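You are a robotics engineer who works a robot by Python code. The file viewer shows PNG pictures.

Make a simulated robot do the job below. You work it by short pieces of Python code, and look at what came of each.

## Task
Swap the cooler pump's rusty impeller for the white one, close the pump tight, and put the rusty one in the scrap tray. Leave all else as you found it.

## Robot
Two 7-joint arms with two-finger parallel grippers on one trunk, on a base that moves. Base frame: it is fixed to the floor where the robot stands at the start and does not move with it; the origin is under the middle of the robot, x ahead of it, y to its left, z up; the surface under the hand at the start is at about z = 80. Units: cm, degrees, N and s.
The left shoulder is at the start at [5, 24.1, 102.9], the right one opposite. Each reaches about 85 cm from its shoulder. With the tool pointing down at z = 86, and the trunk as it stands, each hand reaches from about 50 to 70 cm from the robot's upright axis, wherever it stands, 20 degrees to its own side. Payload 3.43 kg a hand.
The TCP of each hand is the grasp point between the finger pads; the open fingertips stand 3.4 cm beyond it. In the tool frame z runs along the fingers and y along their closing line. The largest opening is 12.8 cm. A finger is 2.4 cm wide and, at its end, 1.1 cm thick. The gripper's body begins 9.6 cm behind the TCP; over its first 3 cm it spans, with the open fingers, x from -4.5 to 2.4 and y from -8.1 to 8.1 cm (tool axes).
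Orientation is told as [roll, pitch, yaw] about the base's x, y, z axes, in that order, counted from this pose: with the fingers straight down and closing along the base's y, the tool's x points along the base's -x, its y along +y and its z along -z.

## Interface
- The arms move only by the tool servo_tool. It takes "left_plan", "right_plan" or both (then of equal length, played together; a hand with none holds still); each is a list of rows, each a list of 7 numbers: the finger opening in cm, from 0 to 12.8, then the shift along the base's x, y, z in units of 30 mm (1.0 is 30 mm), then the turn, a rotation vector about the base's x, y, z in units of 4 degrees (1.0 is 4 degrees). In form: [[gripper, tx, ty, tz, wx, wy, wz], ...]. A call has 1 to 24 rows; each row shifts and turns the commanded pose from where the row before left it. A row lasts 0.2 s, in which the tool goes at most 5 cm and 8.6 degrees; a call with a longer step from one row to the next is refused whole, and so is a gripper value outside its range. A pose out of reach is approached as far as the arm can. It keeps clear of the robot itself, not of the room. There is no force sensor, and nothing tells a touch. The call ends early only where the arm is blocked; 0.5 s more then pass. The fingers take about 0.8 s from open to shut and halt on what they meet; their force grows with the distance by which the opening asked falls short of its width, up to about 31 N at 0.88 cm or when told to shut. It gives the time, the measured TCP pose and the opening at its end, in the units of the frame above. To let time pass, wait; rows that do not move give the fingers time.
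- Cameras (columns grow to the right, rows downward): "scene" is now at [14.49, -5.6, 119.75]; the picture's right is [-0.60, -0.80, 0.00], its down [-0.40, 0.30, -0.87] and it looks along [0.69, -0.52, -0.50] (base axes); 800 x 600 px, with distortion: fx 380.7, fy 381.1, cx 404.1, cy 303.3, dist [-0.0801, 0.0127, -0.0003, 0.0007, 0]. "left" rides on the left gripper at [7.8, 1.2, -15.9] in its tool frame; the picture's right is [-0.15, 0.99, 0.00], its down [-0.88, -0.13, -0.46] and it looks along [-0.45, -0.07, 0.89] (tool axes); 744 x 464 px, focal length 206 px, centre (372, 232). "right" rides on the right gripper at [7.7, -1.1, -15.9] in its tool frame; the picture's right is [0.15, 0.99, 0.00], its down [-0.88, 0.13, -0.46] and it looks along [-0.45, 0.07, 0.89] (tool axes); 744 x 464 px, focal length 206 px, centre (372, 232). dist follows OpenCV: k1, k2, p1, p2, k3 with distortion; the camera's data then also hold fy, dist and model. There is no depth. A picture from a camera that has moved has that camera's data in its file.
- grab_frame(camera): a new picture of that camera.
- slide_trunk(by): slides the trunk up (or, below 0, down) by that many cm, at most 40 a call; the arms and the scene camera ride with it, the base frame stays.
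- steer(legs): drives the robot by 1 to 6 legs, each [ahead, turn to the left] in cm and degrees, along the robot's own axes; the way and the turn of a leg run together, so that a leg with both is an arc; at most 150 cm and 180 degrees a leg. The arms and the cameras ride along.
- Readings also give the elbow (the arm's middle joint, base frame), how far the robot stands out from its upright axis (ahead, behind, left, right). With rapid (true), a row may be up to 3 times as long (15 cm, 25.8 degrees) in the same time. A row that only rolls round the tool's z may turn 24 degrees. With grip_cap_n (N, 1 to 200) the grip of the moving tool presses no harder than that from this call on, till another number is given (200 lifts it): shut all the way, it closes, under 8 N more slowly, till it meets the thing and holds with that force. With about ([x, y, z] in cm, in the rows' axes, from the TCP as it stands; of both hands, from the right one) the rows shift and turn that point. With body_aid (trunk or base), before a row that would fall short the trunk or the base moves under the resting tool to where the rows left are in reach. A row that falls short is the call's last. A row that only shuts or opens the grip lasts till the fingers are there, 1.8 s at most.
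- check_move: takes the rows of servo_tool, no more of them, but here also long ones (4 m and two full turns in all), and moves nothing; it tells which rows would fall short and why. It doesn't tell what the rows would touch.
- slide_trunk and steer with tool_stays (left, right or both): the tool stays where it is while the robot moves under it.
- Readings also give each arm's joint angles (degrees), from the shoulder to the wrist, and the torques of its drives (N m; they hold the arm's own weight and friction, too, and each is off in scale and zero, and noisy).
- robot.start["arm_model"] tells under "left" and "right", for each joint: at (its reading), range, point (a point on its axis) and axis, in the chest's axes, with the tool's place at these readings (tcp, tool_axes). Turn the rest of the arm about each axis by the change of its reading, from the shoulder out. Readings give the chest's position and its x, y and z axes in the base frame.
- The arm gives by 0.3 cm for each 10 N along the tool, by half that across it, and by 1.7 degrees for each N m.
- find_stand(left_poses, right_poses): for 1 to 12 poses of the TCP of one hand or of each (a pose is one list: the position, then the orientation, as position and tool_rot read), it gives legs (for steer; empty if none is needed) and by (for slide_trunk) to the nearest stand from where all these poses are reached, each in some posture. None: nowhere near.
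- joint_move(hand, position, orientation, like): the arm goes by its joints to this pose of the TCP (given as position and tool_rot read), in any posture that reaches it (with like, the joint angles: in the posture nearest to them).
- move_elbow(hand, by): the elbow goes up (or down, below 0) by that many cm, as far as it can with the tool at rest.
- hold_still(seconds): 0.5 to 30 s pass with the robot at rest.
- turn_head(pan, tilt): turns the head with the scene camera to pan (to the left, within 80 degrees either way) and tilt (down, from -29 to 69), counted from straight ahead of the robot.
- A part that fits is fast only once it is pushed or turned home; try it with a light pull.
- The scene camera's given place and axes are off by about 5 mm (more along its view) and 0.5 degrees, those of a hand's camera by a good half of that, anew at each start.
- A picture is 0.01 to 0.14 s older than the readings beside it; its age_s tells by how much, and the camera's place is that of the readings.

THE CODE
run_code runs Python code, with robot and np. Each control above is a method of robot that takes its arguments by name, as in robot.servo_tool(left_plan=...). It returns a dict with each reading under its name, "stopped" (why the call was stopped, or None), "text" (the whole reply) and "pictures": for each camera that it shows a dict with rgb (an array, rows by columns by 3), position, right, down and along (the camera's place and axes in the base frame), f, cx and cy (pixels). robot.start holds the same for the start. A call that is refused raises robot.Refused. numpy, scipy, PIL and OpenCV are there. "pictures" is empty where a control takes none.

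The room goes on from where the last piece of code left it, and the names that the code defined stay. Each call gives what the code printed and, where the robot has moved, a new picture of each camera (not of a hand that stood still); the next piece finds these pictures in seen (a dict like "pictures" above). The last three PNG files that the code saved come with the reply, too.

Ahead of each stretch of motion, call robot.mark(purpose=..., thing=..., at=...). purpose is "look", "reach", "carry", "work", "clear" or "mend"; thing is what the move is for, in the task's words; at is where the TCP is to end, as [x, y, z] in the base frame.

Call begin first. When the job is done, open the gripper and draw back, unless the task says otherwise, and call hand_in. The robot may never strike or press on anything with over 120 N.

Request:
begin()

```text
The code runs in /workdir/runs/start0.
time_s: 0.0
left_position: [43.96, -3.1, 100.49]
left_tool_rot: [0.0, 0.0, 0.1]
left_opening: 12.8
left_joint angles: [103.9, 0.4, -67.9, 70.9, 96.8, -115.2, 74.8]
left_joint torques: [13.2, 0.71, 6.16, -0.42, 0.02, -0.13, -0.01]
left_elbow: [34.88, 22.35, 111.22]
right_position: [34.03, -35.43, 97.5]
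right_tool_rot: [-0.1, 0.0, -0.1]
right_opening: 12.79
right_joint angles: [-5.9, 118.4, 26.1, 115.0, -56.4, 93.8, -145.8]
right_joint torques: [5.81, 7.44, 4.56, -3.45, -0.01, 0.07, 0.07]
right_elbow: [8.65, -50.82, 118.07]
trunk travel left (down, up): [-20.0, 20.1]
robot x, y, heading: [0.31, 0.11, -0.0]
stands out: [48.5, 28.0, 29.9, 58.4]
chest position: [0.0, 0.05, 102.84]
chest axes: [[1.0, 0.0, 0.0], [0.0, 1.0, 0.0], [0.0, 0.0, 1.0]]
head pan, tilt: [-36.8, 29.9]
at 0 s; pictures: scene, right, left
```

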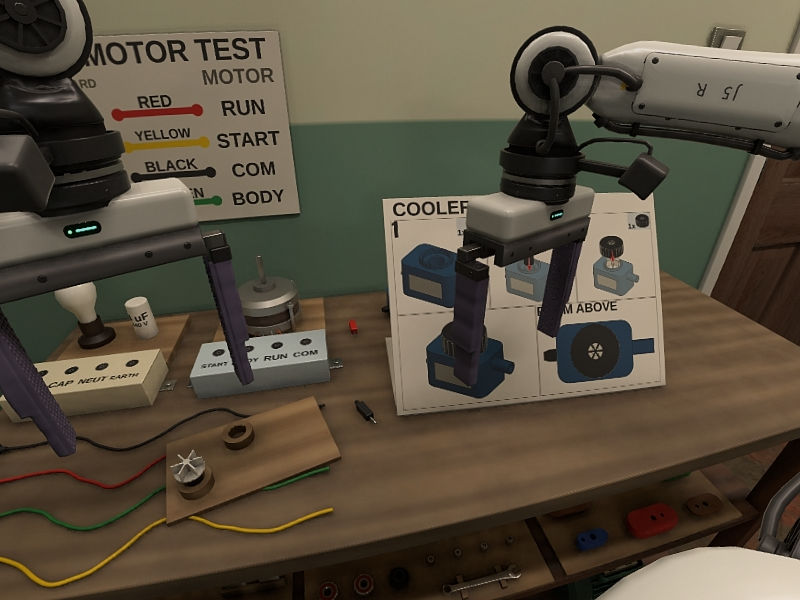

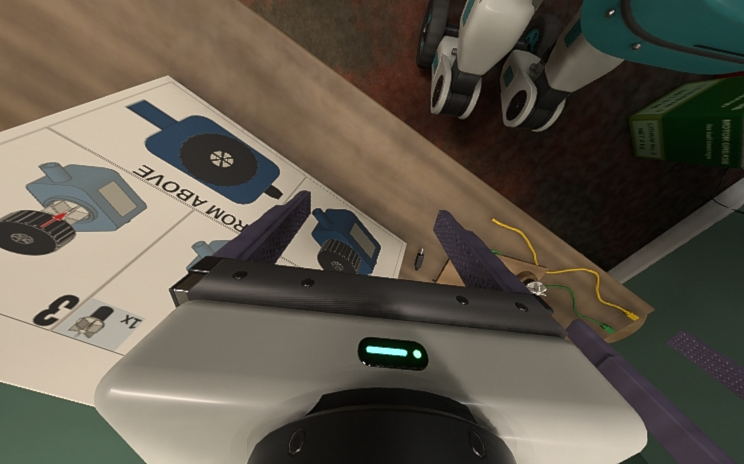

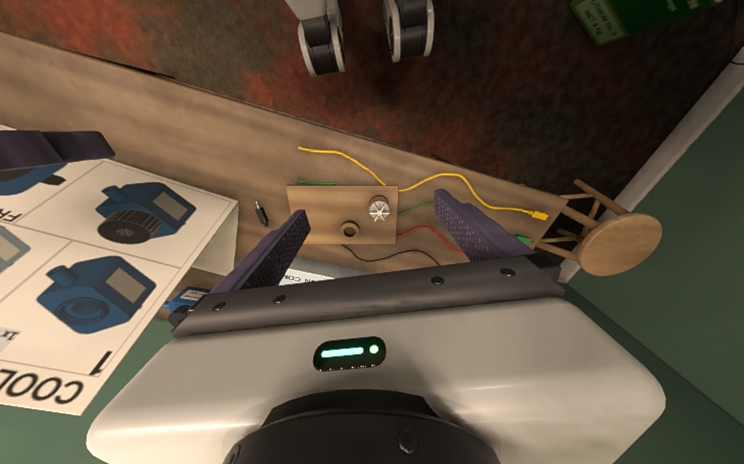

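```python
import cv2, json
from PIL import Image
print(robot.start.keys())
for k,v in robot.start.items():
    if k not in('pictures',): print(k, v if k!='text' else '')
P=robot.start['pictures']
for k,p in P.items():
    print(k,{a:b for a,b in p.items() if a!='rgb'})
def crop(p,x0,y0,x1,y1,s,name):
    im=p['rgb'] if isinstance(p,dict) else p
    im=im[y0:y1,x0:x1]
    im=cv2.resize(im,None,fx=s,fy=s,interpolation=cv2.INTER_CUBIC)
    Image.fromarray(im).save(name)
crop(P['scene'],370,180,690,430,4,'a.png')
crop(P['left'],0,100,400,430,3,'b.png')
crop(P['right'],0,60,420,400,3,'c.png')
```

```text
dict_keys(['stopped', 'text', 'time_s', 'left_position', 'left_tool_rot', 'left_opening', 'left_joint angles', 'left_joint torques', 'left_elbow', 'right_position', 'right_tool_rot', 'right_opening', 'right_joint angles', 'right_joint torques', 'right_elbow', 'trunk travel left (down, up)', 'robot x, y, heading', 'stands out', 'chest position', 'chest axes', 'head pan, tilt', 'pictures', 'arm_model'])
stopped None
text 
time_s 0.0
left_position [43.96, -3.1, 100.49]
left_tool_rot [0.0, 0.0, 0.1]
left_opening 12.8
left_joint angles [103.9, 0.4, -67.9, 70.9, 96.8, -115.2, 74.8]
left_joint torques [13.2, 0.71, 6.16, -0.42, 0.02, -0.13, -0.01]
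left_elbow [34.88, 22.35, 111.22]
right_position [34.03, -35.43, 97.5]
right_tool_rot [-0.1, 0.0, -0.1]
right_opening 12.79
right_joint angles [-5.9, 118.4, 26.1, 115.0, -56.4, 93.8, -145.8]
right_joint torques [5.81, 7.44, 4.56, -3.45, -0.01, 0.07, 0.07]
right_elbow [8.65, -50.82, 118.07]
trunk travel left (down, up) [-20.0, 20.1]
robot x, y, heading [0.31, 0.11, -0.0]
stands out [48.5, 28.0, 29.9, 58.4]
chest position [0.0, 0.05, 102.84]
chest axes [[1.0, 0.0, 0.0], [0.0, 1.0, 0.0], [0.0, 0.0, 1.0]]
head pan, tilt [-36.8, 29.9]
arm_model {'left': {'at': [103.9, 0.42, -67.88, 70.91, 96.78, -115.17, 74.84], 'range': [[-66.0, 170.0], [-23.0, 147.0], [-147.0, 147.0], [2.0, 144.0], [-164.0, 164.0], [-115.0, 115.0], [-172.0, 172.0]], 'point': [[5.0, 17.67, 0.0], [5.0, 24.11, 0.0], [14.03, 24.18, 2.23], [34.92, 22.49, 8.18], [39.1, 14.73, 12.48], [43.96, -3.08, 21.16], [43.96, -3.09, 15.66]], 'axis': [[0.0, -1.0, 0.0], [-0.2402, 0.0, 0.9707], [-0.9707, -0.0073, -0.2402], [0.2252, -0.3765, -0.8986], [-0.2383, 0.8731, -0.4255], [-0.9647, -0.2633, -0.0001], [-0.0001, 0.0002, 1.0]], 'slides': [False, False, False, False, False, False, False], 'tcp': [43.96, -3.09, -2.44], 'tool_axes': [[-1.0, -0.0019, -0.0001], [-0.0019, 1.0, -0.0002], [0.0001, -0.0002, -1.0]]}, 'right': {'at': [-5.91, 118.36, 26.08, 114.96, -56.43, 93.77, -145.82], 'range': [[-66.0, 170.0], [-23.0, 147.0], [-147.0, 147.0], [2.0, 144.0], [-164.0, 164.0], [-115.0, 115.0], [-172.0, 172.0]], 'point': [[5.0, -17.68, 0.0], [5.0, -24.12, 0.0], [5.45, -32.3, 4.39], [8.38, -50.98, 15.23], [17.18, -47.01, 16.97], [34.02, -35.58, 18.31], [34.02, -35.58, 12.81]], 'axis': [[0.0, -1.0, 0.0], [-0.9947, 0.0, 0.1029], [0.0489, -0.88, 0.4725], [-0.356, 0.4266, 0.8314], [0.8254, 0.5607, 0.0658], [-0.5619, 0.8272, 0.0], [0.0, 0.0,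 -1.0]], 'slides': [False, False, False, False, False, False, False], 'tcp': [34.02, -35.58, -5.29], 'tool_axes': [[-1.0, 0.0, 0.0], [0.0, 1.0, 0.0], [0.0, 0.0, -1.0]]}}
scene {'position': array([ 14.49,  -5.6 , 119.75]), 'right': array([-0.5985, -0.8011,  0.    ]), 'down': array([-0.3993,  0.2983, -0.867 ]), 'along': array([ 0.6946, -0.5189, -0.4984]), 'f': 380.7, 'cx': 404.1, 'cy': 303.3, 'fy': 381.1, 'dist': array([-0.0801,  0.0127, -0.0003,  0.0007,  0.    ]), 'model': 'radial', 'age_s': 0.046}
right {'position': array([ 26.41, -36.79, 113.33]), 'right': array([-1.467e-01,  9.892e-01,  9.000e-04]), 'down': array([0.8806, 0.1302, 0.4555]), 'along': array([ 0.4505,  0.0677, -0.8902]), 'f': 205.9, 'cx': 372.0, 'cy': 232.0, 'age_s': 0.037}
left {'position': array([ 36.16,  -2.02, 116.08]), 'right': array([1.447e-01, 9.895e-01, 3.000e-04]), 'down': array([ 0.881, -0.129,  0.455]), 'along': array([ 0.4503, -0.0655, -0.8905]), 'f': 205.9, 'cx': 372.0, 'cy': 232.0, 'age_s': 0.033}
at 0 s; pictures: a.png, b.png, c.png
```

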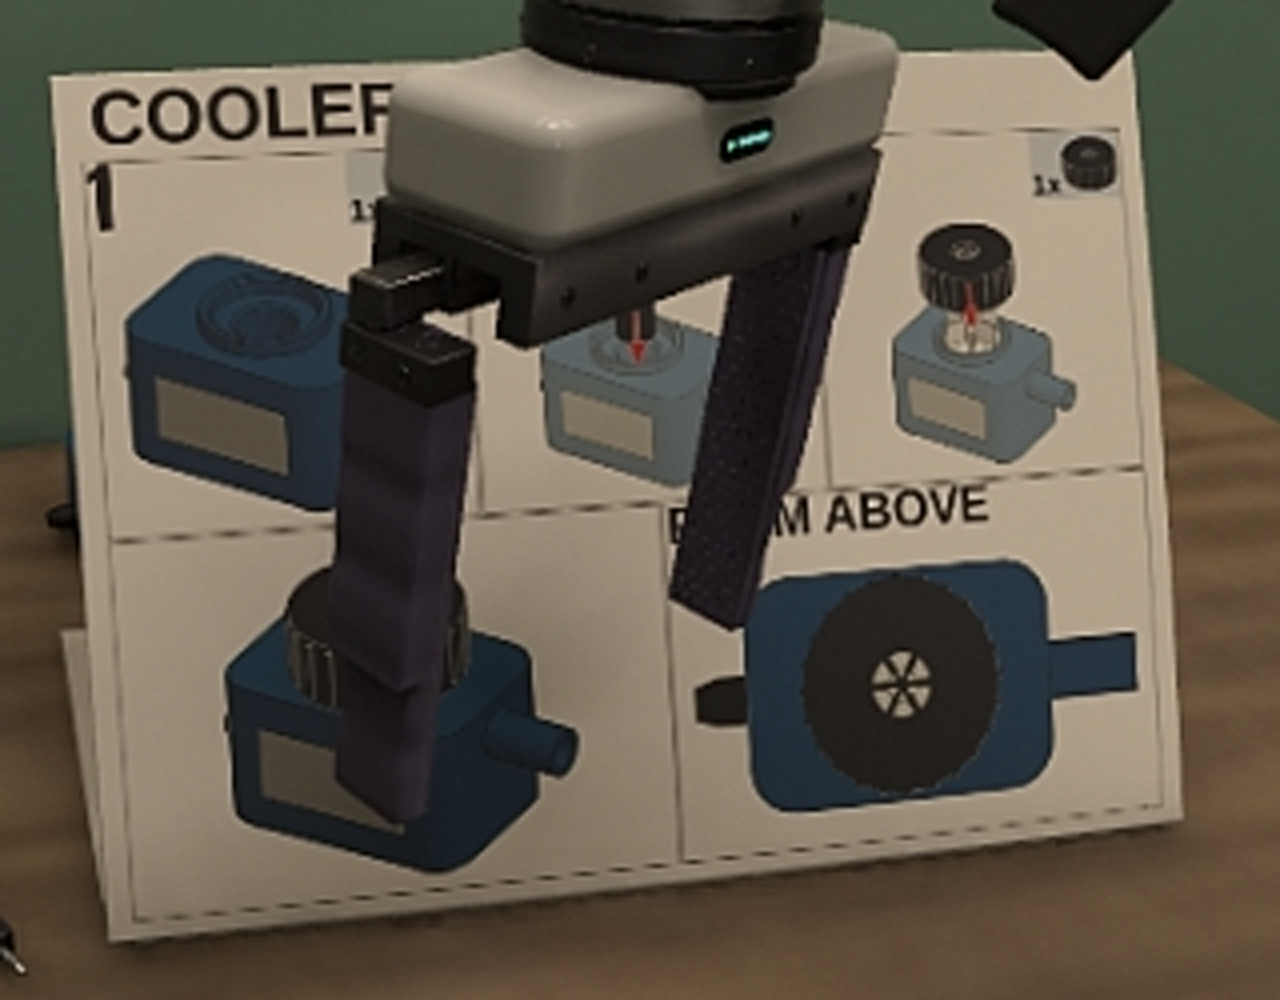

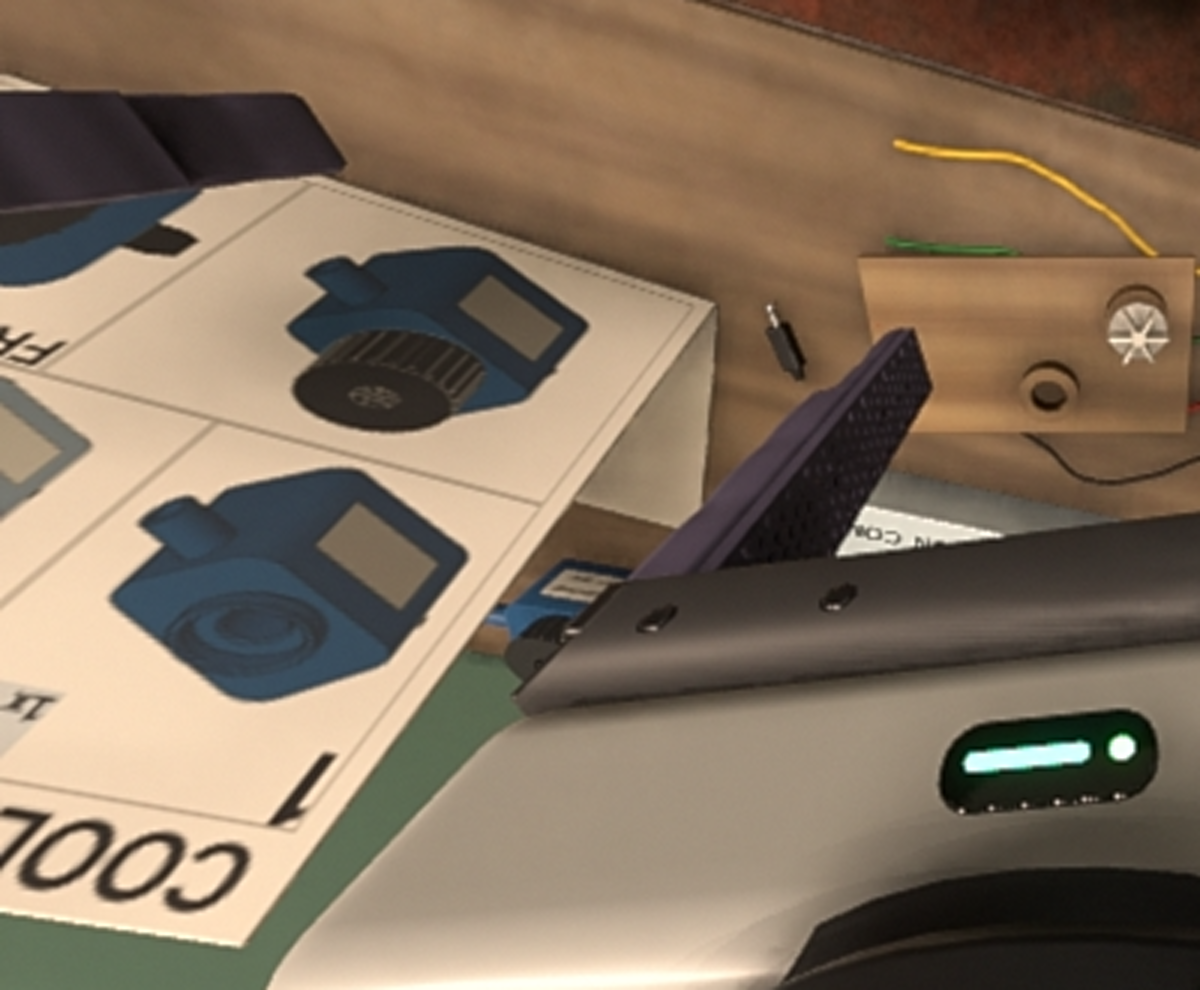

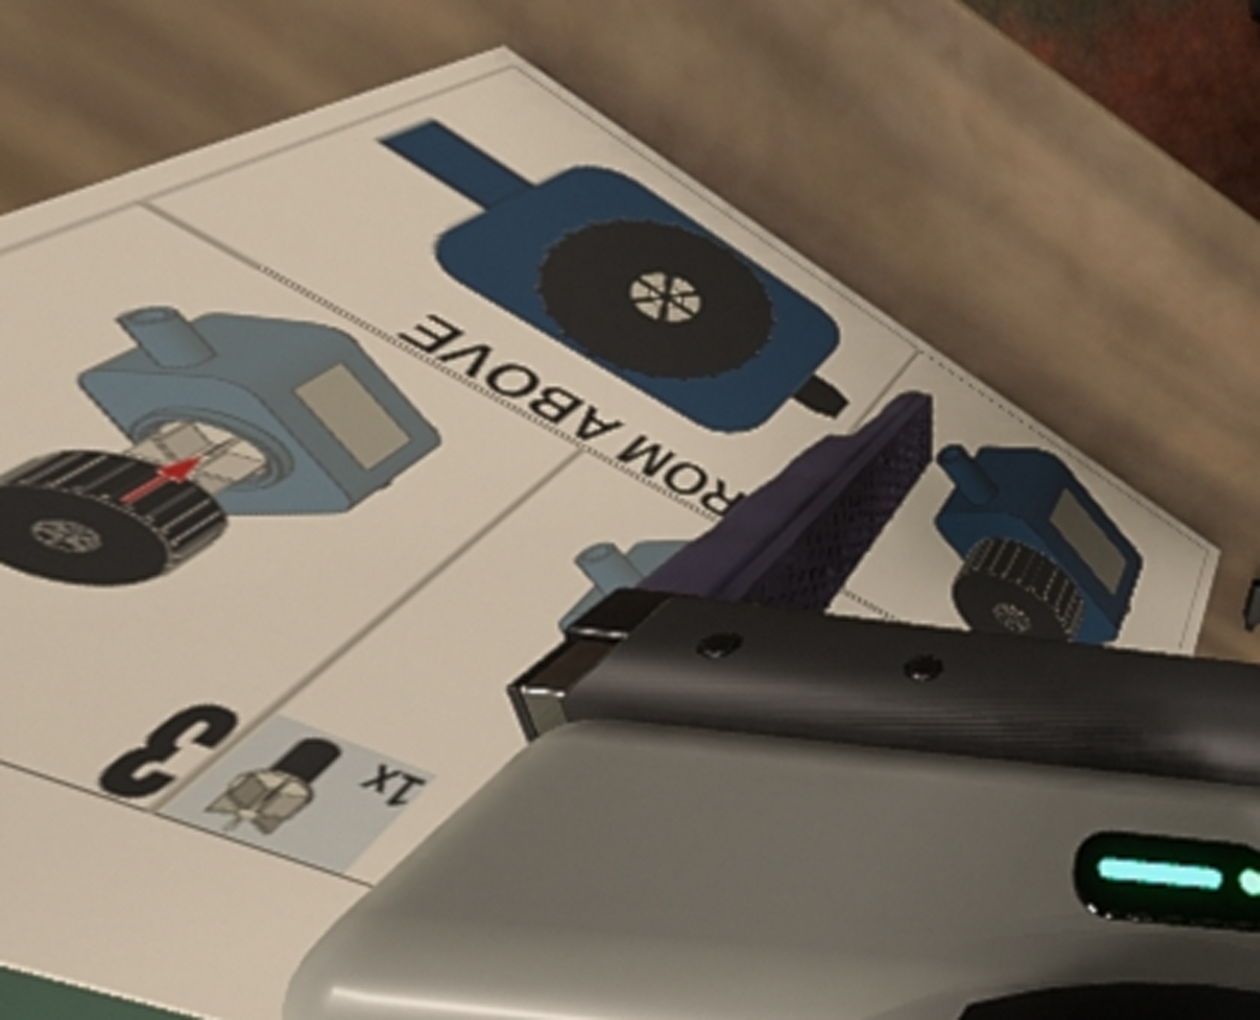

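```python
def ray(p,u,v):
    if 'dist' in p:
        K=np.array([[p['f'],0,p['cx']],[0,p['fy'],p['cy']],[0,0,1]])
        x,y=cv2.undistortPointsIter(np.array([[[u,v]]],float),K,np.array(p['dist'],float),None,None,(3,50,1e-9))[0,0]
    else:
        x,y=(u-p['cx'])/p['f'],(v-p['cy'])/p['f']
    d=x*np.array(p['right'])+y*np.array(p['down'])+np.array(p['along'])
    return np.array(p['position'],float),d/np.linalg.norm(d)
def onz(p,u,v,z):
    o,d=ray(p,u,v); return o+d*(z-o[2])/d[2]
def proj(p,X):
    X=np.atleast_2d(np.array(X,float))-p['position']
    c=np.stack([X@p['right'],X@p['down'],X@p['along']],1)
    x=c[:,0]/c[:,2];y=c[:,1]/c[:,2]
    if 'dist' in p:
        k1,k2,p1,p2,k3=p['dist'];r=x*x+y*y;s=1+k1*r+k2*r*r+k3*r**3
        x,y=x*s+2*p1*x*y+p2*(r+2*x*x),y*s+p1*(r+2*y*y)+2*p2*x*y
        return np.stack([p['f']*x+p['cx'],p['fy']*y+p['cy']],1)
    return np.stack([p['f']*x+p['cx'],p['f']*y+p['cy']],1)
def tri(*obs):
    A=np.zeros((3,3));b=np.zeros(3);R=[]
    for p,u,v in obs:
        o,d=ray(p,u,v);M=np.eye(3)-np.outer(d,d);A+=M;b+=M@o;R.append((o,M))
    X=np.linalg.solve(A,b)
    return X.round(2),[round(float(np.linalg.norm(M@(X-o))),2) for o,M in R]
np.set_printoptions(precision=2,suppress=True)
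S,L,R=P['scene'],P['left'],P['right']
print('card BL',tri((S,397.5,415),(L,238,200.5),(R,406.5,243)))
print('card BR',tri((S,665.5,384.5),(R,168.5,75.5)))
print('card TL',tri((S,383,199),(L,81,415)))
print('imp',tri((S,187,462),(L,379.5,213),(R,538,288)))
print('ring',tri((S,237.5,432),(L,349.5,230.5)))
print('yellow end',tri((S,332,511),(L,298.5,148),(R,493,220)))
for n,(u,v) in dict(e1=(340,555),e2=(800,432),e3=(130,597),b1=(330,295),b2=(670,273),b3=(190,312),r=(800,360),cardfoot=(386,338),pumpgland=(385,309)).items(): print(n,onz(S,u,v,80))
print(onz(L,195,294,84),onz(L,178,318,88), onz(L,235,277,80), onz(L,563,199,80), onz(L,0,31,80))
```

```text
card BL (array([ 44.55, -27.46,  80.55]), [0.46, 0.22, 0.28])
card BR (array([ 24.48, -63.2 ,  80.94]), [0.01, 0.01])
card TL (array([ 56.8 , -33.68, 106.48]), [0.15, 0.15])
imp (array([48.67, -2.44, 84.73]), [0.72, 0.19, 0.73])
ring (array([51.54, -8.17, 83.91]), [0.07, 0.07])
yellow end (array([ 37.6 , -13.75,  80.73]), [0.44, 0.32, 0.18])
e1 [ 33.59 -11.91  80.  ]
e2 [  7.96 -69.63  80.  ]
e3 [41.31  6.18 80.  ]
b1 [ 82.49 -36.19  80.  ]
b2 [  41.79 -110.34   80.  ]
b3 [93.48 -9.36 80.  ]
r [ 11.55 -91.21  80.  ]
cardfoot [ 61.76 -36.82  80.  ]
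pumpgland [ 70.35 -42.46  80.  ]
[ 61.32 -42.66  84.  ] [ 63.49 -44.16  88.  ] [ 61.08 -36.31  80.  ] [52.77 30.69 80.  ] [ 18.02 -48.69  80.  ]
at 0 s; pictures: none, as the robot has not moved
```

```python
robot.mark(purpose="look",thing="cooler pump and scrap tray behind the card",at=[44,-3.1,120.3])
r=robot.slide_trunk(by=19.8)
print(r['text'])
```

```text
time_s: 3.1
left_position: [44.06, -3.03, 120.14]
left_tool_rot: [0.0, 0.0, 0.1]
left_opening: 12.8
left_joint angles: [103.7, 0.4, -67.6, 71.0, 96.6, -115.3, 74.9]
left_joint torques: [13.73, 0.27, 6.44, -0.77, 0.1, -0.2, -0.05]
left_elbow: [35.15, 22.52, 130.78]
right_position: [34.02, -35.59, 117.31]
right_tool_rot: [-0.1, 0.0, -0.1]
right_opening: 12.79
right_joint angles: [-5.9, 118.3, 26.0, 115.0, -56.5, 93.8, -145.8]
right_joint torques: [6.33, 7.93, 4.87, -3.71, 0.09, 0.16, 0.02]
right_elbow: [8.41, -51.09, 137.98]
trunk travel left (down, up): [-39.8, 0.3]
robot x, y, heading: [0.31, 0.11, -0.0]
stands out: [48.5, 28.0, 29.9, 58.4]
chest position: [0.11, -0.06, 122.64]
chest axes: [[1.0, 0.0, -0.0001], [0.0, 1.0, 0.0001], [0.0001, -0.0001, 1.0]]
head pan, tilt: [-36.8, 29.9]
at 3 s; pictures: scene, right, left
```

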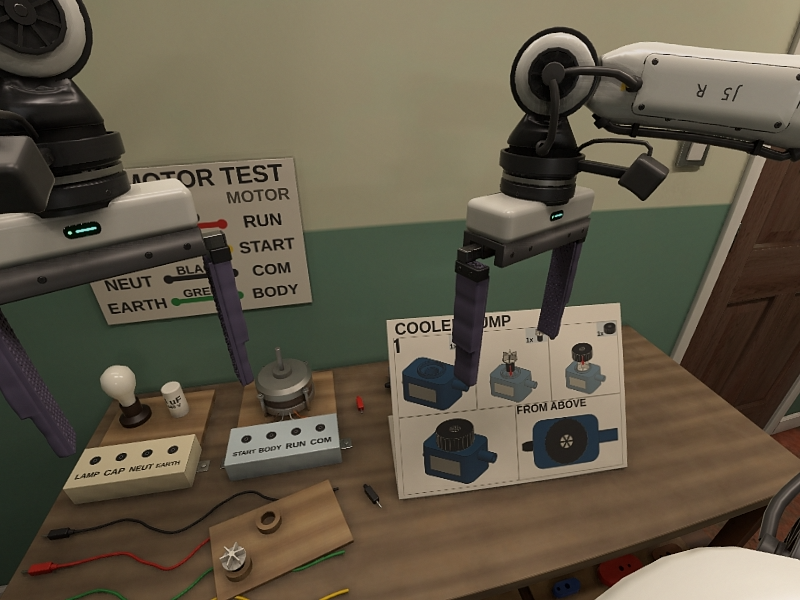

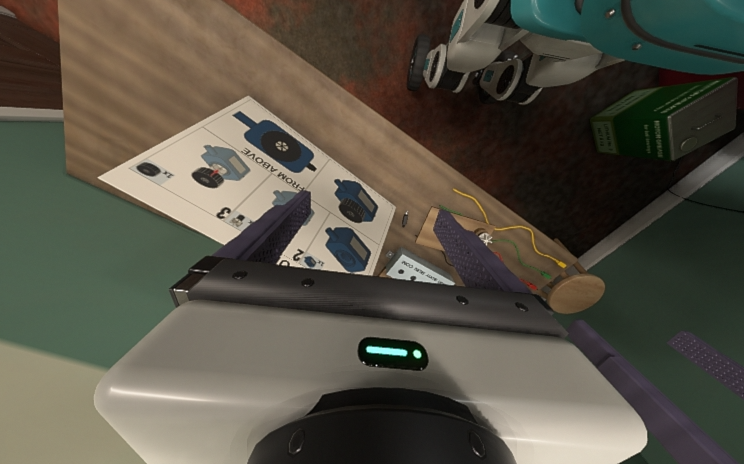

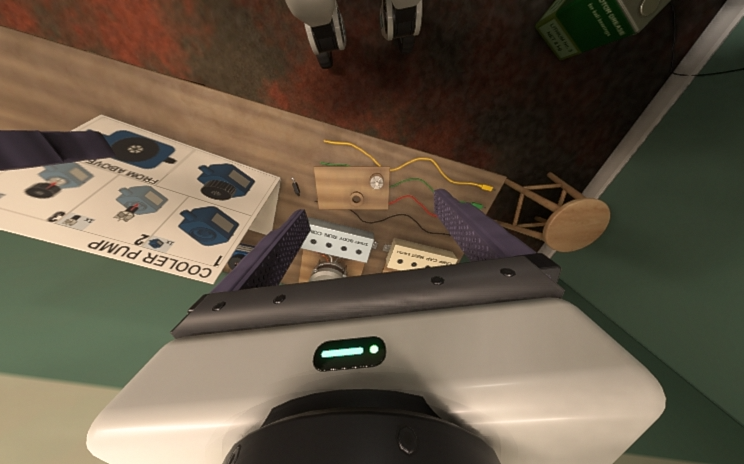

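```python
P1=dict(seen); S1,L1,R1=P1['scene'],P1['left'],P1['right']
print('poster TR',tri((S,278,31),(S1,295,156)))
print('poster BR',tri((S,300,213),(S1,312,302.5)))
print('card TL',tri((S,383,199),(L,81,415),(S1,386.5,320),(L1,213,283)))
print('card TR',tri((S,653,192.5),(S1,620.5,303),(R1,97,179)))
print('card BR',tri((S,665.5,384.5),(R,168.5,75.5),(S1,627.5,466.5),(R1,248.5,96)))
print('gland',tri((S,383,309),(S1,385,385)))
for n,(u,v) in dict(backR=(630,326),frontR=(800,465),b1=(340,367),b2=(120,398),l1=(10,585),e1=(600,567),red=(360,404),plug=(373,496)).items(): print(n,onz(S1,u,v,80.6))
crop(S1,340,290,660,510,4,'a.png')
crop(L1,170,150,420,310,5,'b.png')
crop(S1,150,340,420,600,4,'c.png')
```

```text
poster TR (array([ 85.11, -33.04, 128.73]), [0.22, 0.22])
poster BR (array([ 83.6 , -32.27,  98.72]), [0.0, 0.0])
card TL (array([ 57.39, -34.34, 106.47]), [0.22, 0.39, 0.34, 0.32])
card TR (array([ 37.46, -70.84, 106.46]), [0.11, 0.12, 0.08])
card BR (array([ 24.47, -63.62,  80.67]), [0.09, 0.16, 0.11, 0.1])
gland (array([ 68.69, -40.82,  81.38]), [0.06, 0.06])
backR [  47.09 -111.26   80.6 ]
frontR [  3.   -90.07  80.6 ]
b1 [ 81.18 -36.09  80.6 ]
b2 [100.65   9.76  80.6 ]
l1 [65.68 26.55 80.6 ]
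e1 [ 18.38 -43.85  80.6 ]
red [ 67.69 -33.56  80.6 ]
plug [ 48.02 -24.14  80.6 ]
at 3 s; pictures: a.png, b.png, c.png
```

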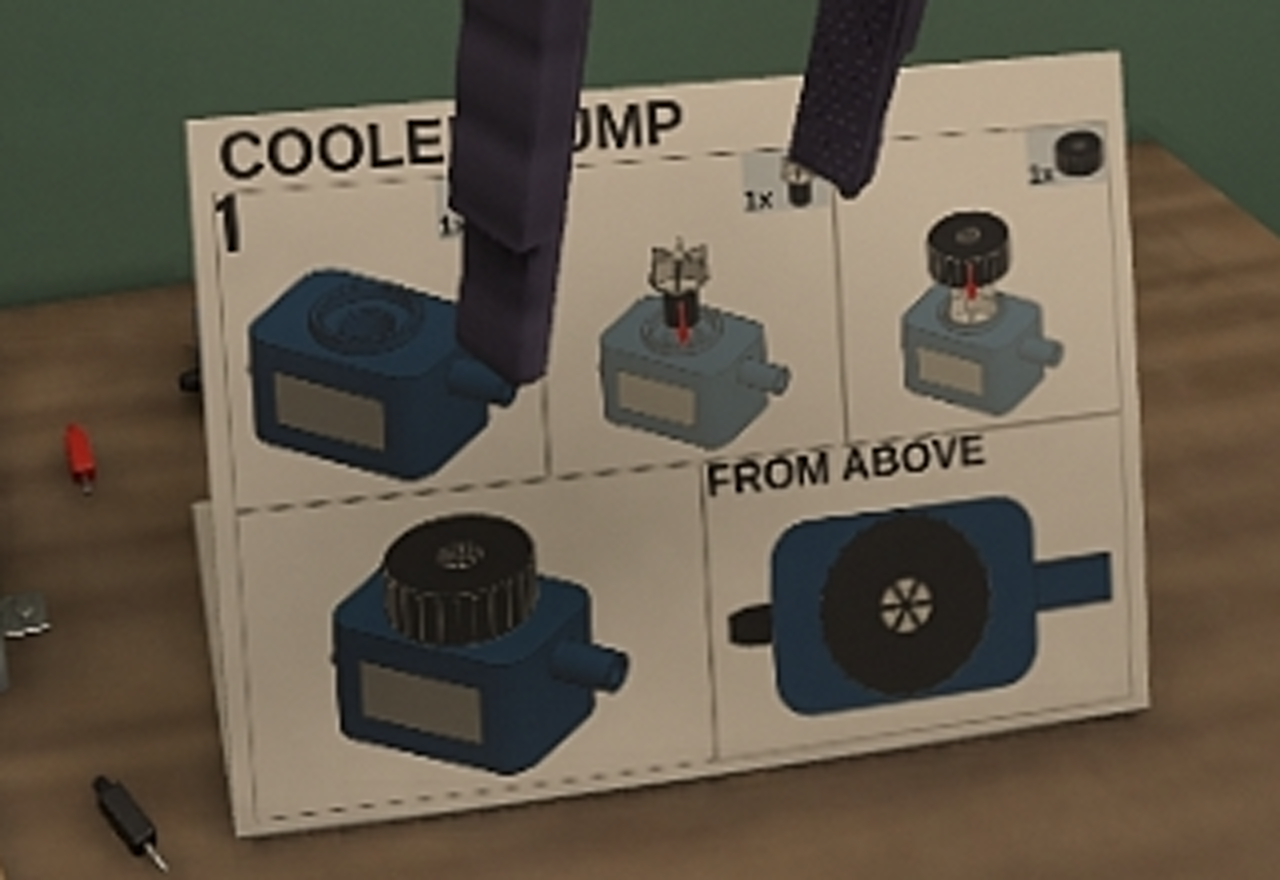

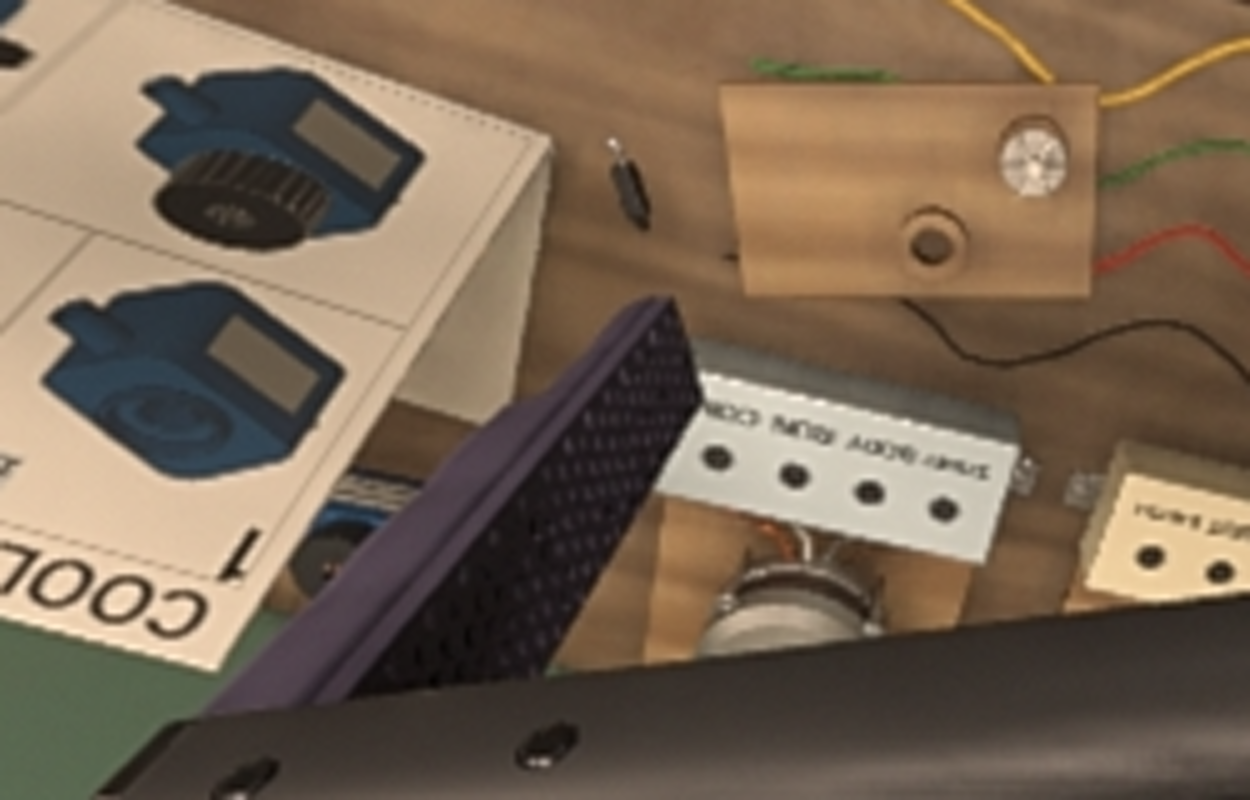

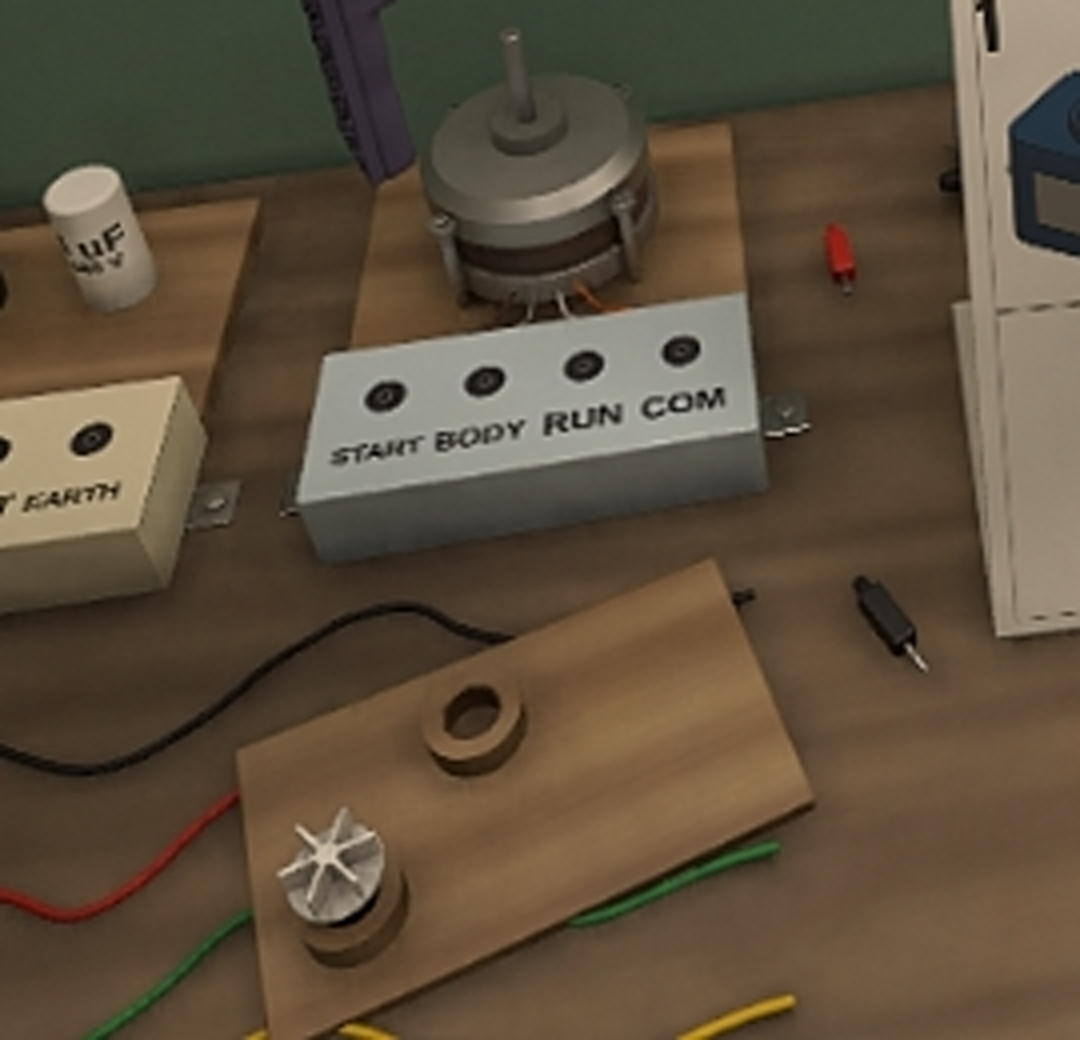

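```python
from scipy.spatial.transform import Rotation as Rot
TH=np.radians(-24.0)
nB=np.array([np.cos(TH),np.sin(TH),0]);tB=np.array([-np.sin(TH),np.cos(TH),0])
def B(n,t,z): return n*nB+t*tB+np.array([0,0,z])
def toB(X): X=np.array(X);return np.array([X@nB,X@tB,X[2]])
for hand in('left','right'):
  for yaw in(-114,66,-24,156):
    poses=[list(B(79,-16,z))+[0,0,yaw] for z in(86,115)]
    try:
        f=robot.find_stand(**{hand+'_poses':poses}); print(hand,yaw,f['text'].replace('\n',' | '))
    except Exception as e: print(hand,yaw,e)
print('wheels',[toB(onz(L,*uv,6)) for uv in((322,70),(410,55))],[onz(L1,*uv,6) for uv in((325,62),(402,36))])
print('wheels R',[onz(R1,*uv,6) for uv in((445,85),(505,100),(415,80))])
print('can',[onz(L1,*uv,0) for uv in((556,56),(537,25))], onz(R1,598,152,0),onz(R1,590,118,0))
print('stool',onz(L1,578,225,60),onz(L1,578,225,50), onz(L1,550,175,0))
print('skirt',onz(L1,735,15,0),onz(L1,600,180,0))
```

```text
left -114 legs: [[0.0, -90.0], [15.0, 0.0]] | by: 0.0
left 66 legs: [[0.0, -90.0], [15.0, 0.0]] | by: 0.0
left -24 legs: [[0.0, -90.0], [15.0, 0.0]] | by: 0.0
left 156 legs: [[0.0, -90.0], [15.0, 0.0]] | by: 0.0
right -114 legs: [[7.5, 0.0], [0.0, 30.0]] | by: 0.0
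right 66 legs: [[7.5, 0.0], [0.0, 30.0]] | by: 0.0
right -24 legs: [[7.5, 0.0], [0.0, 30.0]] | by: 0.0
right 156 legs: [[7.5, 0.0], [0.0, 30.0]] | by: 0.0
wheels [array([ 18.79, -13.56,   6.  ]), array([ 3.89, 20.96,  6.  ])] [array([  4.43, -20.91,   6.  ]), array([ 0.24, 17.86,  6.  ])]
wheels R [array([ 2.21, -2.83,  6.  ]), array([ 3.84, 30.14,  6.  ]), array([  2.43, -18.4 ,   6.  ])]
can [array([17.96, 96.82,  0.  ]), array([ 4.16, 84.55,  0.  ])] [ 19.71 100.72   0.  ] [ 3.86 84.68  0.  ]
stool [83.8  75.99 60.  ] [90.06 86.25 50.  ] [ 80.81 108.52   0.  ]
skirt [ 14.34 178.28   0.  ] [ 88.99 141.85   0.  ]
at 3 s; pictures: scene
```

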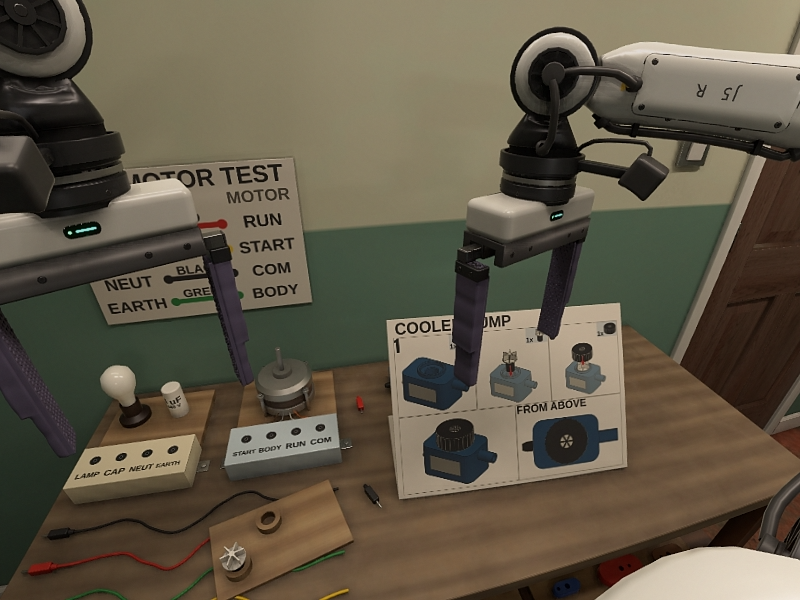

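```python
crop(R1,390,0,744,200,3,'a.png')
crop(R,390,0,744,200,3,'b.png')
im=np.vstack([L['rgb'][0:100,250:470],L1['rgb'][0:100,250:470]]);crop(im,0,0,220,200,5,'c.png')
print(tri((L,322,73),(L1,325,65),(R,452,118),(R1,445,93)))
print(tri((L,410,60),(L1,402,40),(R,535,130),(R1,505,104)))
```

```text
(array([ 17.75, -14.27,  48.68]), [4.03, 2.13, 3.43, 5.21])
(array([16.81, 10.29, 46.87]), [5.14, 4.28, 3.51, 4.74])
at 3 s; pictures: a.png, b.png, c.png
```

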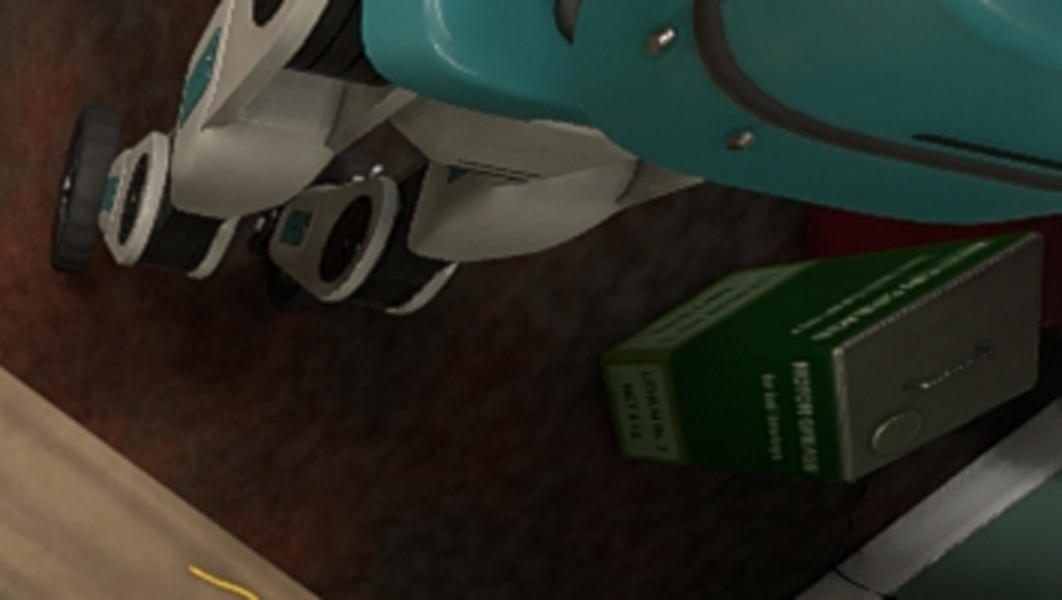

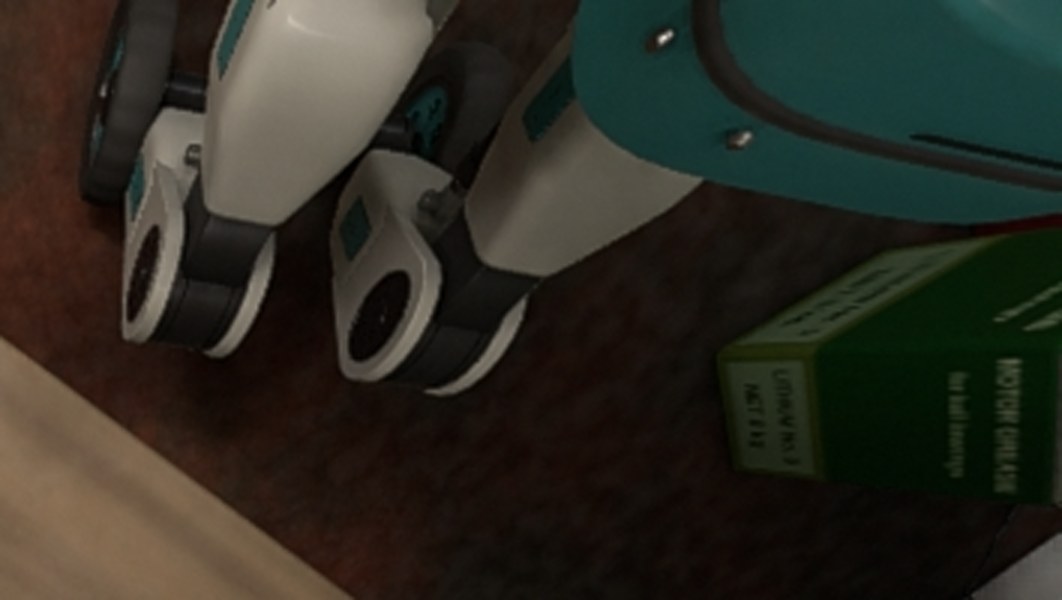

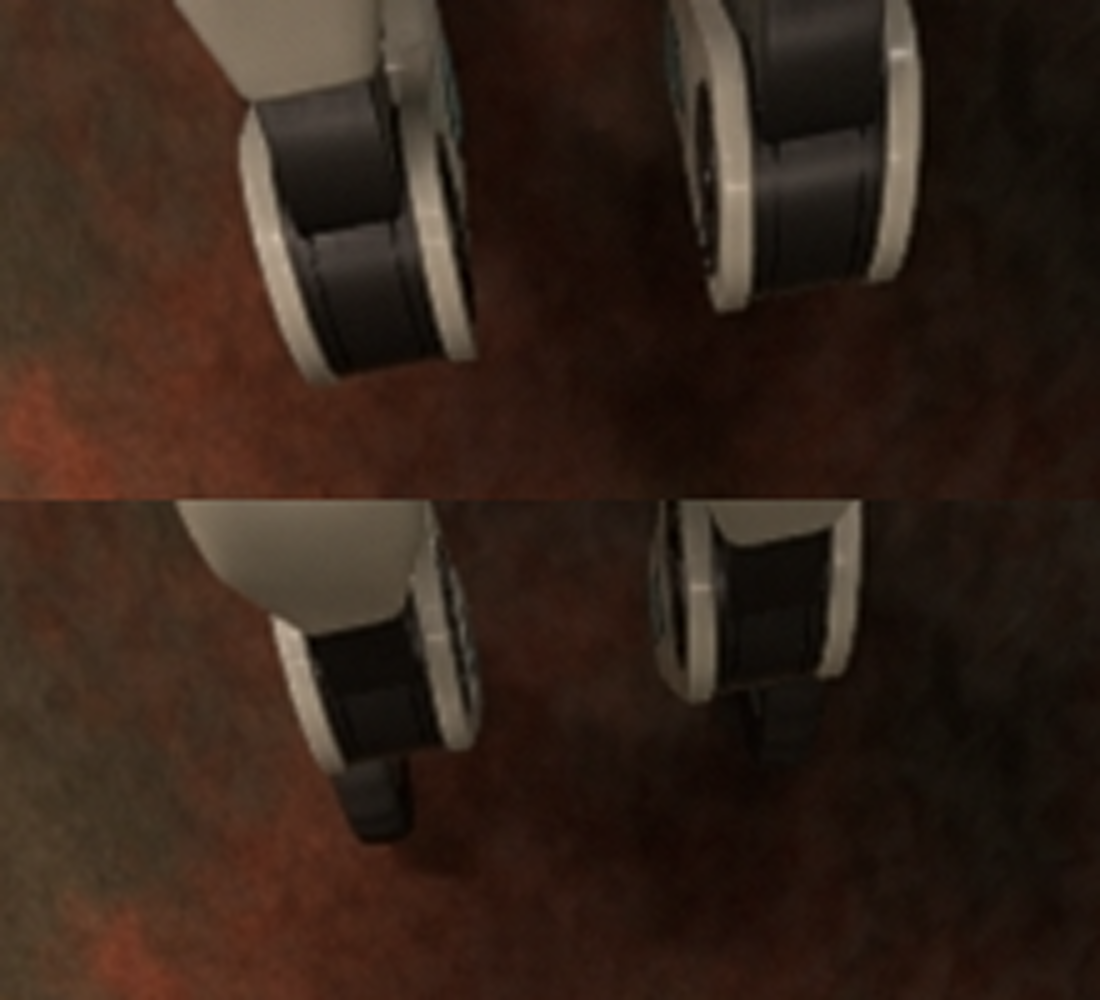

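```python
R0=np.diag([-1.,1,-1])
def RM(rpy): return Rot.from_euler('xyz',rpy,degrees=True).as_matrix()@R0
def RPY(M): return Rot.from_matrix(M@R0).as_euler('xyz',degrees=True)
def Rz(a): return Rot.from_euler('z',a,degrees=True).as_matrix()
def Rax(ax,a): ax=np.array(ax,float);return Rot.from_rotvec(ax/np.linalg.norm(ax)*np.radians(a)).as_matrix()
st={'r':r}
def upd(x):
    if 'left_position' in x: st['r']=x
    return x
def pose(h): x=st['r'];return np.array(x[h+'_position'],float),RM(x[h+'_tool_rot'])
def show(x=None,keys=('position','tool_rot','opening','joint angles','joint torques','elbow')):
    x=x or st['r'];print('t',x['time_s'],'stopped',x['stopped'],'| base',x['robot x, y, heading'],'chest',x['chest position'])
    for h in('left','right'): print(' ',h,*[f"{k}={x[h+'_'+k]}" for k in keys],'B',toB(x[h+'_position']))
def dense(p0,M0,g0,wps,blend=3.0):
    # wps: list of (pos, M or None, opening or None); returns finely sampled, corner-rounded path
    Ps=[np.array(p0,float)];Ms=[M0];Gs=[g0]
    for p,M,g in wps:
        p=Ps[-1] if p is None else np.array(p,float);M=Ms[-1] if M is None else M;g=Gs[-1] if g is None else g
        a,A,ga=Ps[-1],Ms[-1],Gs[-1]
        rv=Rot.from_matrix(M@A.T).as_rotvec()
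        n=max(1,int(np.ceil(max(np.linalg.norm(p-a)/0.1,np.degrees(np.linalg.norm(rv))/0.2))))
        for i in range(1,n+1):
            s=i/n;Ps.append(a+(p-a)*s);Ms.append(Rot.from_rotvec(rv*s).as_matrix()@A);Gs.append(ga+(g-ga)*s)
    Ps=np.array(Ps);Gs=np.array(Gs);N=len(Ps)
    if len(wps)>1 and blend>0:
        w=int(blend/0.1);Q=Ps.copy()
        for i in range(N):
            k=min(w,i,N-1-i);Q[i]=Ps[i-k:i+k+1].mean(0)
        Ps=Q
    return Ps,Ms,Gs
def timed(D,v=3.5,w=7.5,n=None):
    Ps,Ms,Gs=D
    dp=np.linalg.norm(np.diff(Ps,axis=0),axis=1)
    Mm=np.array(Ms);da=np.degrees(Rot.from_matrix(Mm[1:]@Mm[:-1].transpose(0,2,1)).magnitude())
    c=np.r_[0,np.cumsum(np.maximum(np.maximum(dp/v,da/w),1e-9))]
    def prof(n):
        u=np.ones(n)
        if n>=6: u[0]=u[-1]=0.35;u[1]=u[-2]=0.75
        elif n>=3: u[0]=u[-1]=0.55
        return u
    if n is None:
        n=1
        while prof(n).sum()<c[-1]: n+=1
    u=np.cumsum(prof(n));u=u/u[-1]*c[-1]
    out=[]
    for s in u:
        f=np.interp(s,c,np.arange(len(c)));i=min(int(f),len(c)-2);f-=i
        rv=Rot.from_matrix(Ms[i+1]@Ms[i].T).as_rotvec()
        out.append((Ps[i]+(Ps[i+1]-Ps[i])*f,Rot.from_rotvec(rv*f).as_matrix()@Ms[i],Gs[i]+(Gs[i+1]-Gs[i])*f))
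    return out
def torows(p,M,seq):
    rows=[]
    for q,N,g in seq:
        rows.append([float(np.clip(g,0,12.8)),*map(float,(q-p)/3),*map(float,np.degrees(Rot.from_matrix(N@M.T).as_rotvec())/4)]);p,M=q,N
    return rows
grip={'left':12.8,'right':12.8}
def plan(h,wps,v=3.5,w=7.5,n=None,blend=3.0,start=None):
    p,M=start or pose(h)
    return torows(p,M,timed(dense(p,M,grip[h],wps,blend),v,w,n))
def run(left=None,right=None,**kw):
    n=max(len(left or []),len(right or []))
    pl={}
    for h,rows in(('left',left),('right',right)):
        if rows: pl[h]=rows+[[rows[-1][0],0,0,0,0,0,0]]*(n-len(rows))
    k=int(np.ceil(n/24));m=int(np.ceil(n/k))
    for i in range(0,n,m):
        x=upd(robot.servo_tool(**{h+'_plan':rows[i:i+m] for h,rows in pl.items()},**kw))
        for h in pl: grip[h]=pl[h][i:i+m][-1][0]
        if x['stopped']: print('STOPPED',x['stopped']);break
    return x
def chk(left=None,right=None):
    kw={}
    if left: kw['left_plan']=left
    if right: kw['right_plan']=right
    print(robot.check_move(**kw)['text'])
rows=plan('right',[(B(67,-23,116),RM([0,0,-114]),12.8)])
print(len(rows));chk(right=rows)
```

```text
17
every row is in reach
at 3 s; pictures: scene
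```

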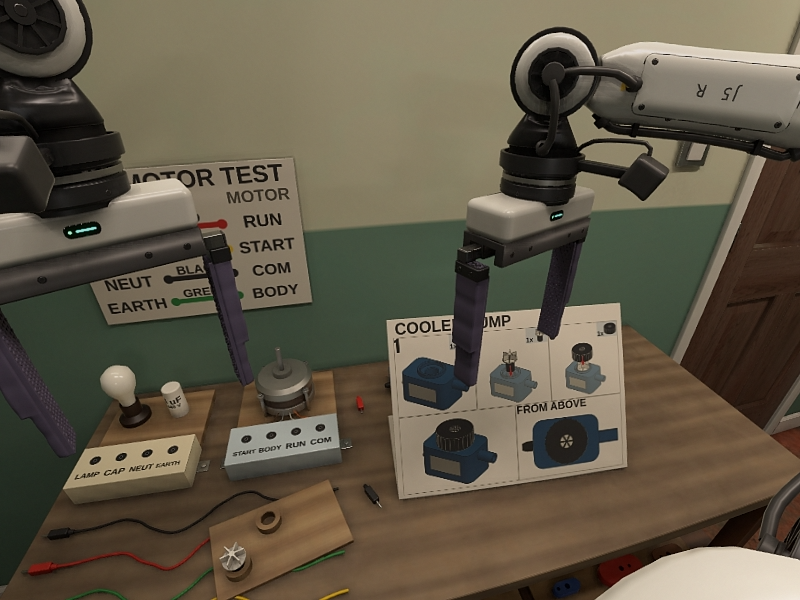

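```python
robot.mark(purpose="look",thing="cooler pump and scrap tray behind the card",at=list(B(67,-23,116)))
run(right=rows);show()
```

```text
t 6.9 stopped None | base [0.31, 0.11, -0.0] chest [-0.01, 0.05, 122.65]
  left position=[44.08, -3.04, 120.19] tool_rot=[0.0, 0.0, 0.1] opening=12.8 joint angles=[103.7, 0.4, -67.7, 71.0, 96.5, -115.3, 74.9] joint torques=[13.29, 0.42, 6.22, -0.55, 0.02, -0.14, -0.02] elbow=[34.96, 22.53, 130.64] B [ 41.51  15.15 120.19]
  right position=[51.79, -48.11, 115.91] tool_rot=[-0.2, -0.2, -113.9] opening=12.79 joint angles=[-41.5, 138.7, 24.2, 57.6, -46.4, 88.1, -71.4] joint torques=[12.73, 5.97, 3.31, -4.14, -0.08, -0.03, 0.08] elbow=[22.14, -44.08, 139.6] B [ 66.88 -22.89 115.91]
at 7 s; pictures: scene, right
```

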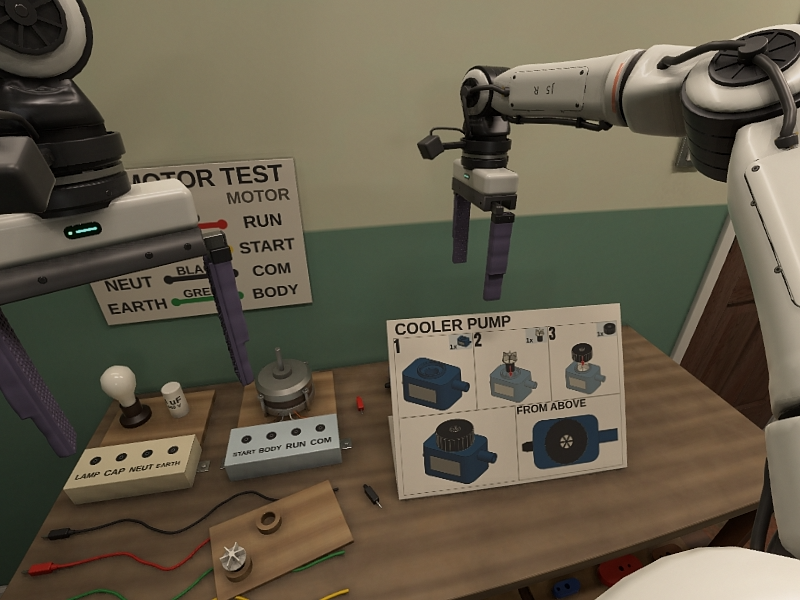

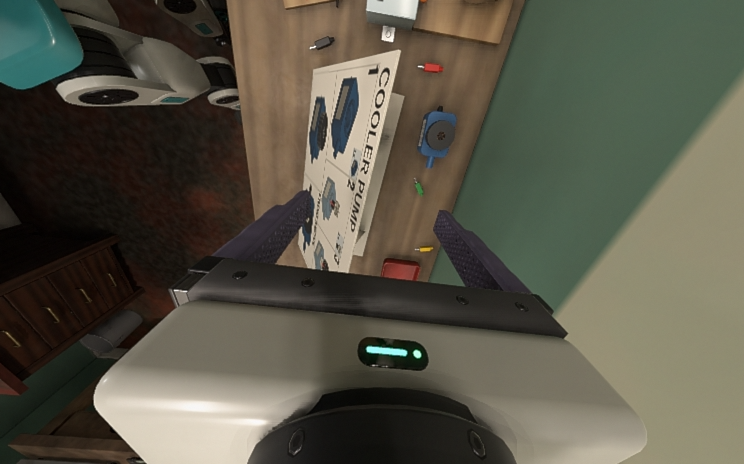

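```python
R2=seen['right'];S2=seen['scene']
crop(R2,380,80,500,210,8,'a.png')
crop(R2,340,220,460,300,8,'b.png')
crop(S2,380,300,640,420,5,'c.png')
print(R2['position'],toB(R2['position']))
for n,(u,v,z) in dict(cap=(441,135.5,88.5),gland=(440,106,82),outlet=(429,167,84),green=(418,186,81),yellow=(425,249.5,81),red=(430,68,81),tray1=(383,259,83),tray2=(420,261,83),foot1=(404,95,80.8),foot2=(363,256,80.8),wall1=(500,80,80.6),wall2=(432,275,80.6),edge1=(229,20,80.6),edge2=(253,215,80.6)).items(): print(n,toB(onz(R2,u,v,z)))
print('cardTL',toB(tri((R2,400.5,49.5),(S,383,199),(L,81,415),(S1,386.5,320),(L1,213,283))[0]))
print('cap',tri((R2,441,135.5),(L1,236,264.5)))
print('red',tri((R2,432,68),(S1,359.5,403),(S,353,326)))
```

```text
[ 53.93 -40.65 131.7 ] [ 65.8 -15.2 131.7]
cap [ 78.79 -14.95  88.5 ]
gland [78.9  -9.62 82.  ]
outlet [ 79.39 -21.49  84.  ]
green [ 78.79 -26.72  81.  ]
yellow [ 85.39 -44.49  81.  ]
red [75.33 -3.62 81.  ]
tray1 [ 73.62 -48.22  83.  ]
tray2 [ 84.22 -47.32  83.  ]
foot1 [71.28 -8.68 80.8 ]
foot2 [ 67.93 -49.54  80.8 ]
wall1 [89.89 -3.35 80.6 ]
wall2 [ 90.17 -53.5   80.6 ]
edge1 [37.17 -2.08 80.6 ]
edge2 [ 37.03 -41.02  80.6 ]
cardTL [ 67.18  -8.32 106.1 ]
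cap (array([ 65.91, -45.96,  87.3 ]), [0.33, 0.33])
red (array([ 68.06, -33.79,  80.43]), [0.25, 0.12, 0.13])
at 7 s; pictures: a.png, b.png, c.png
```

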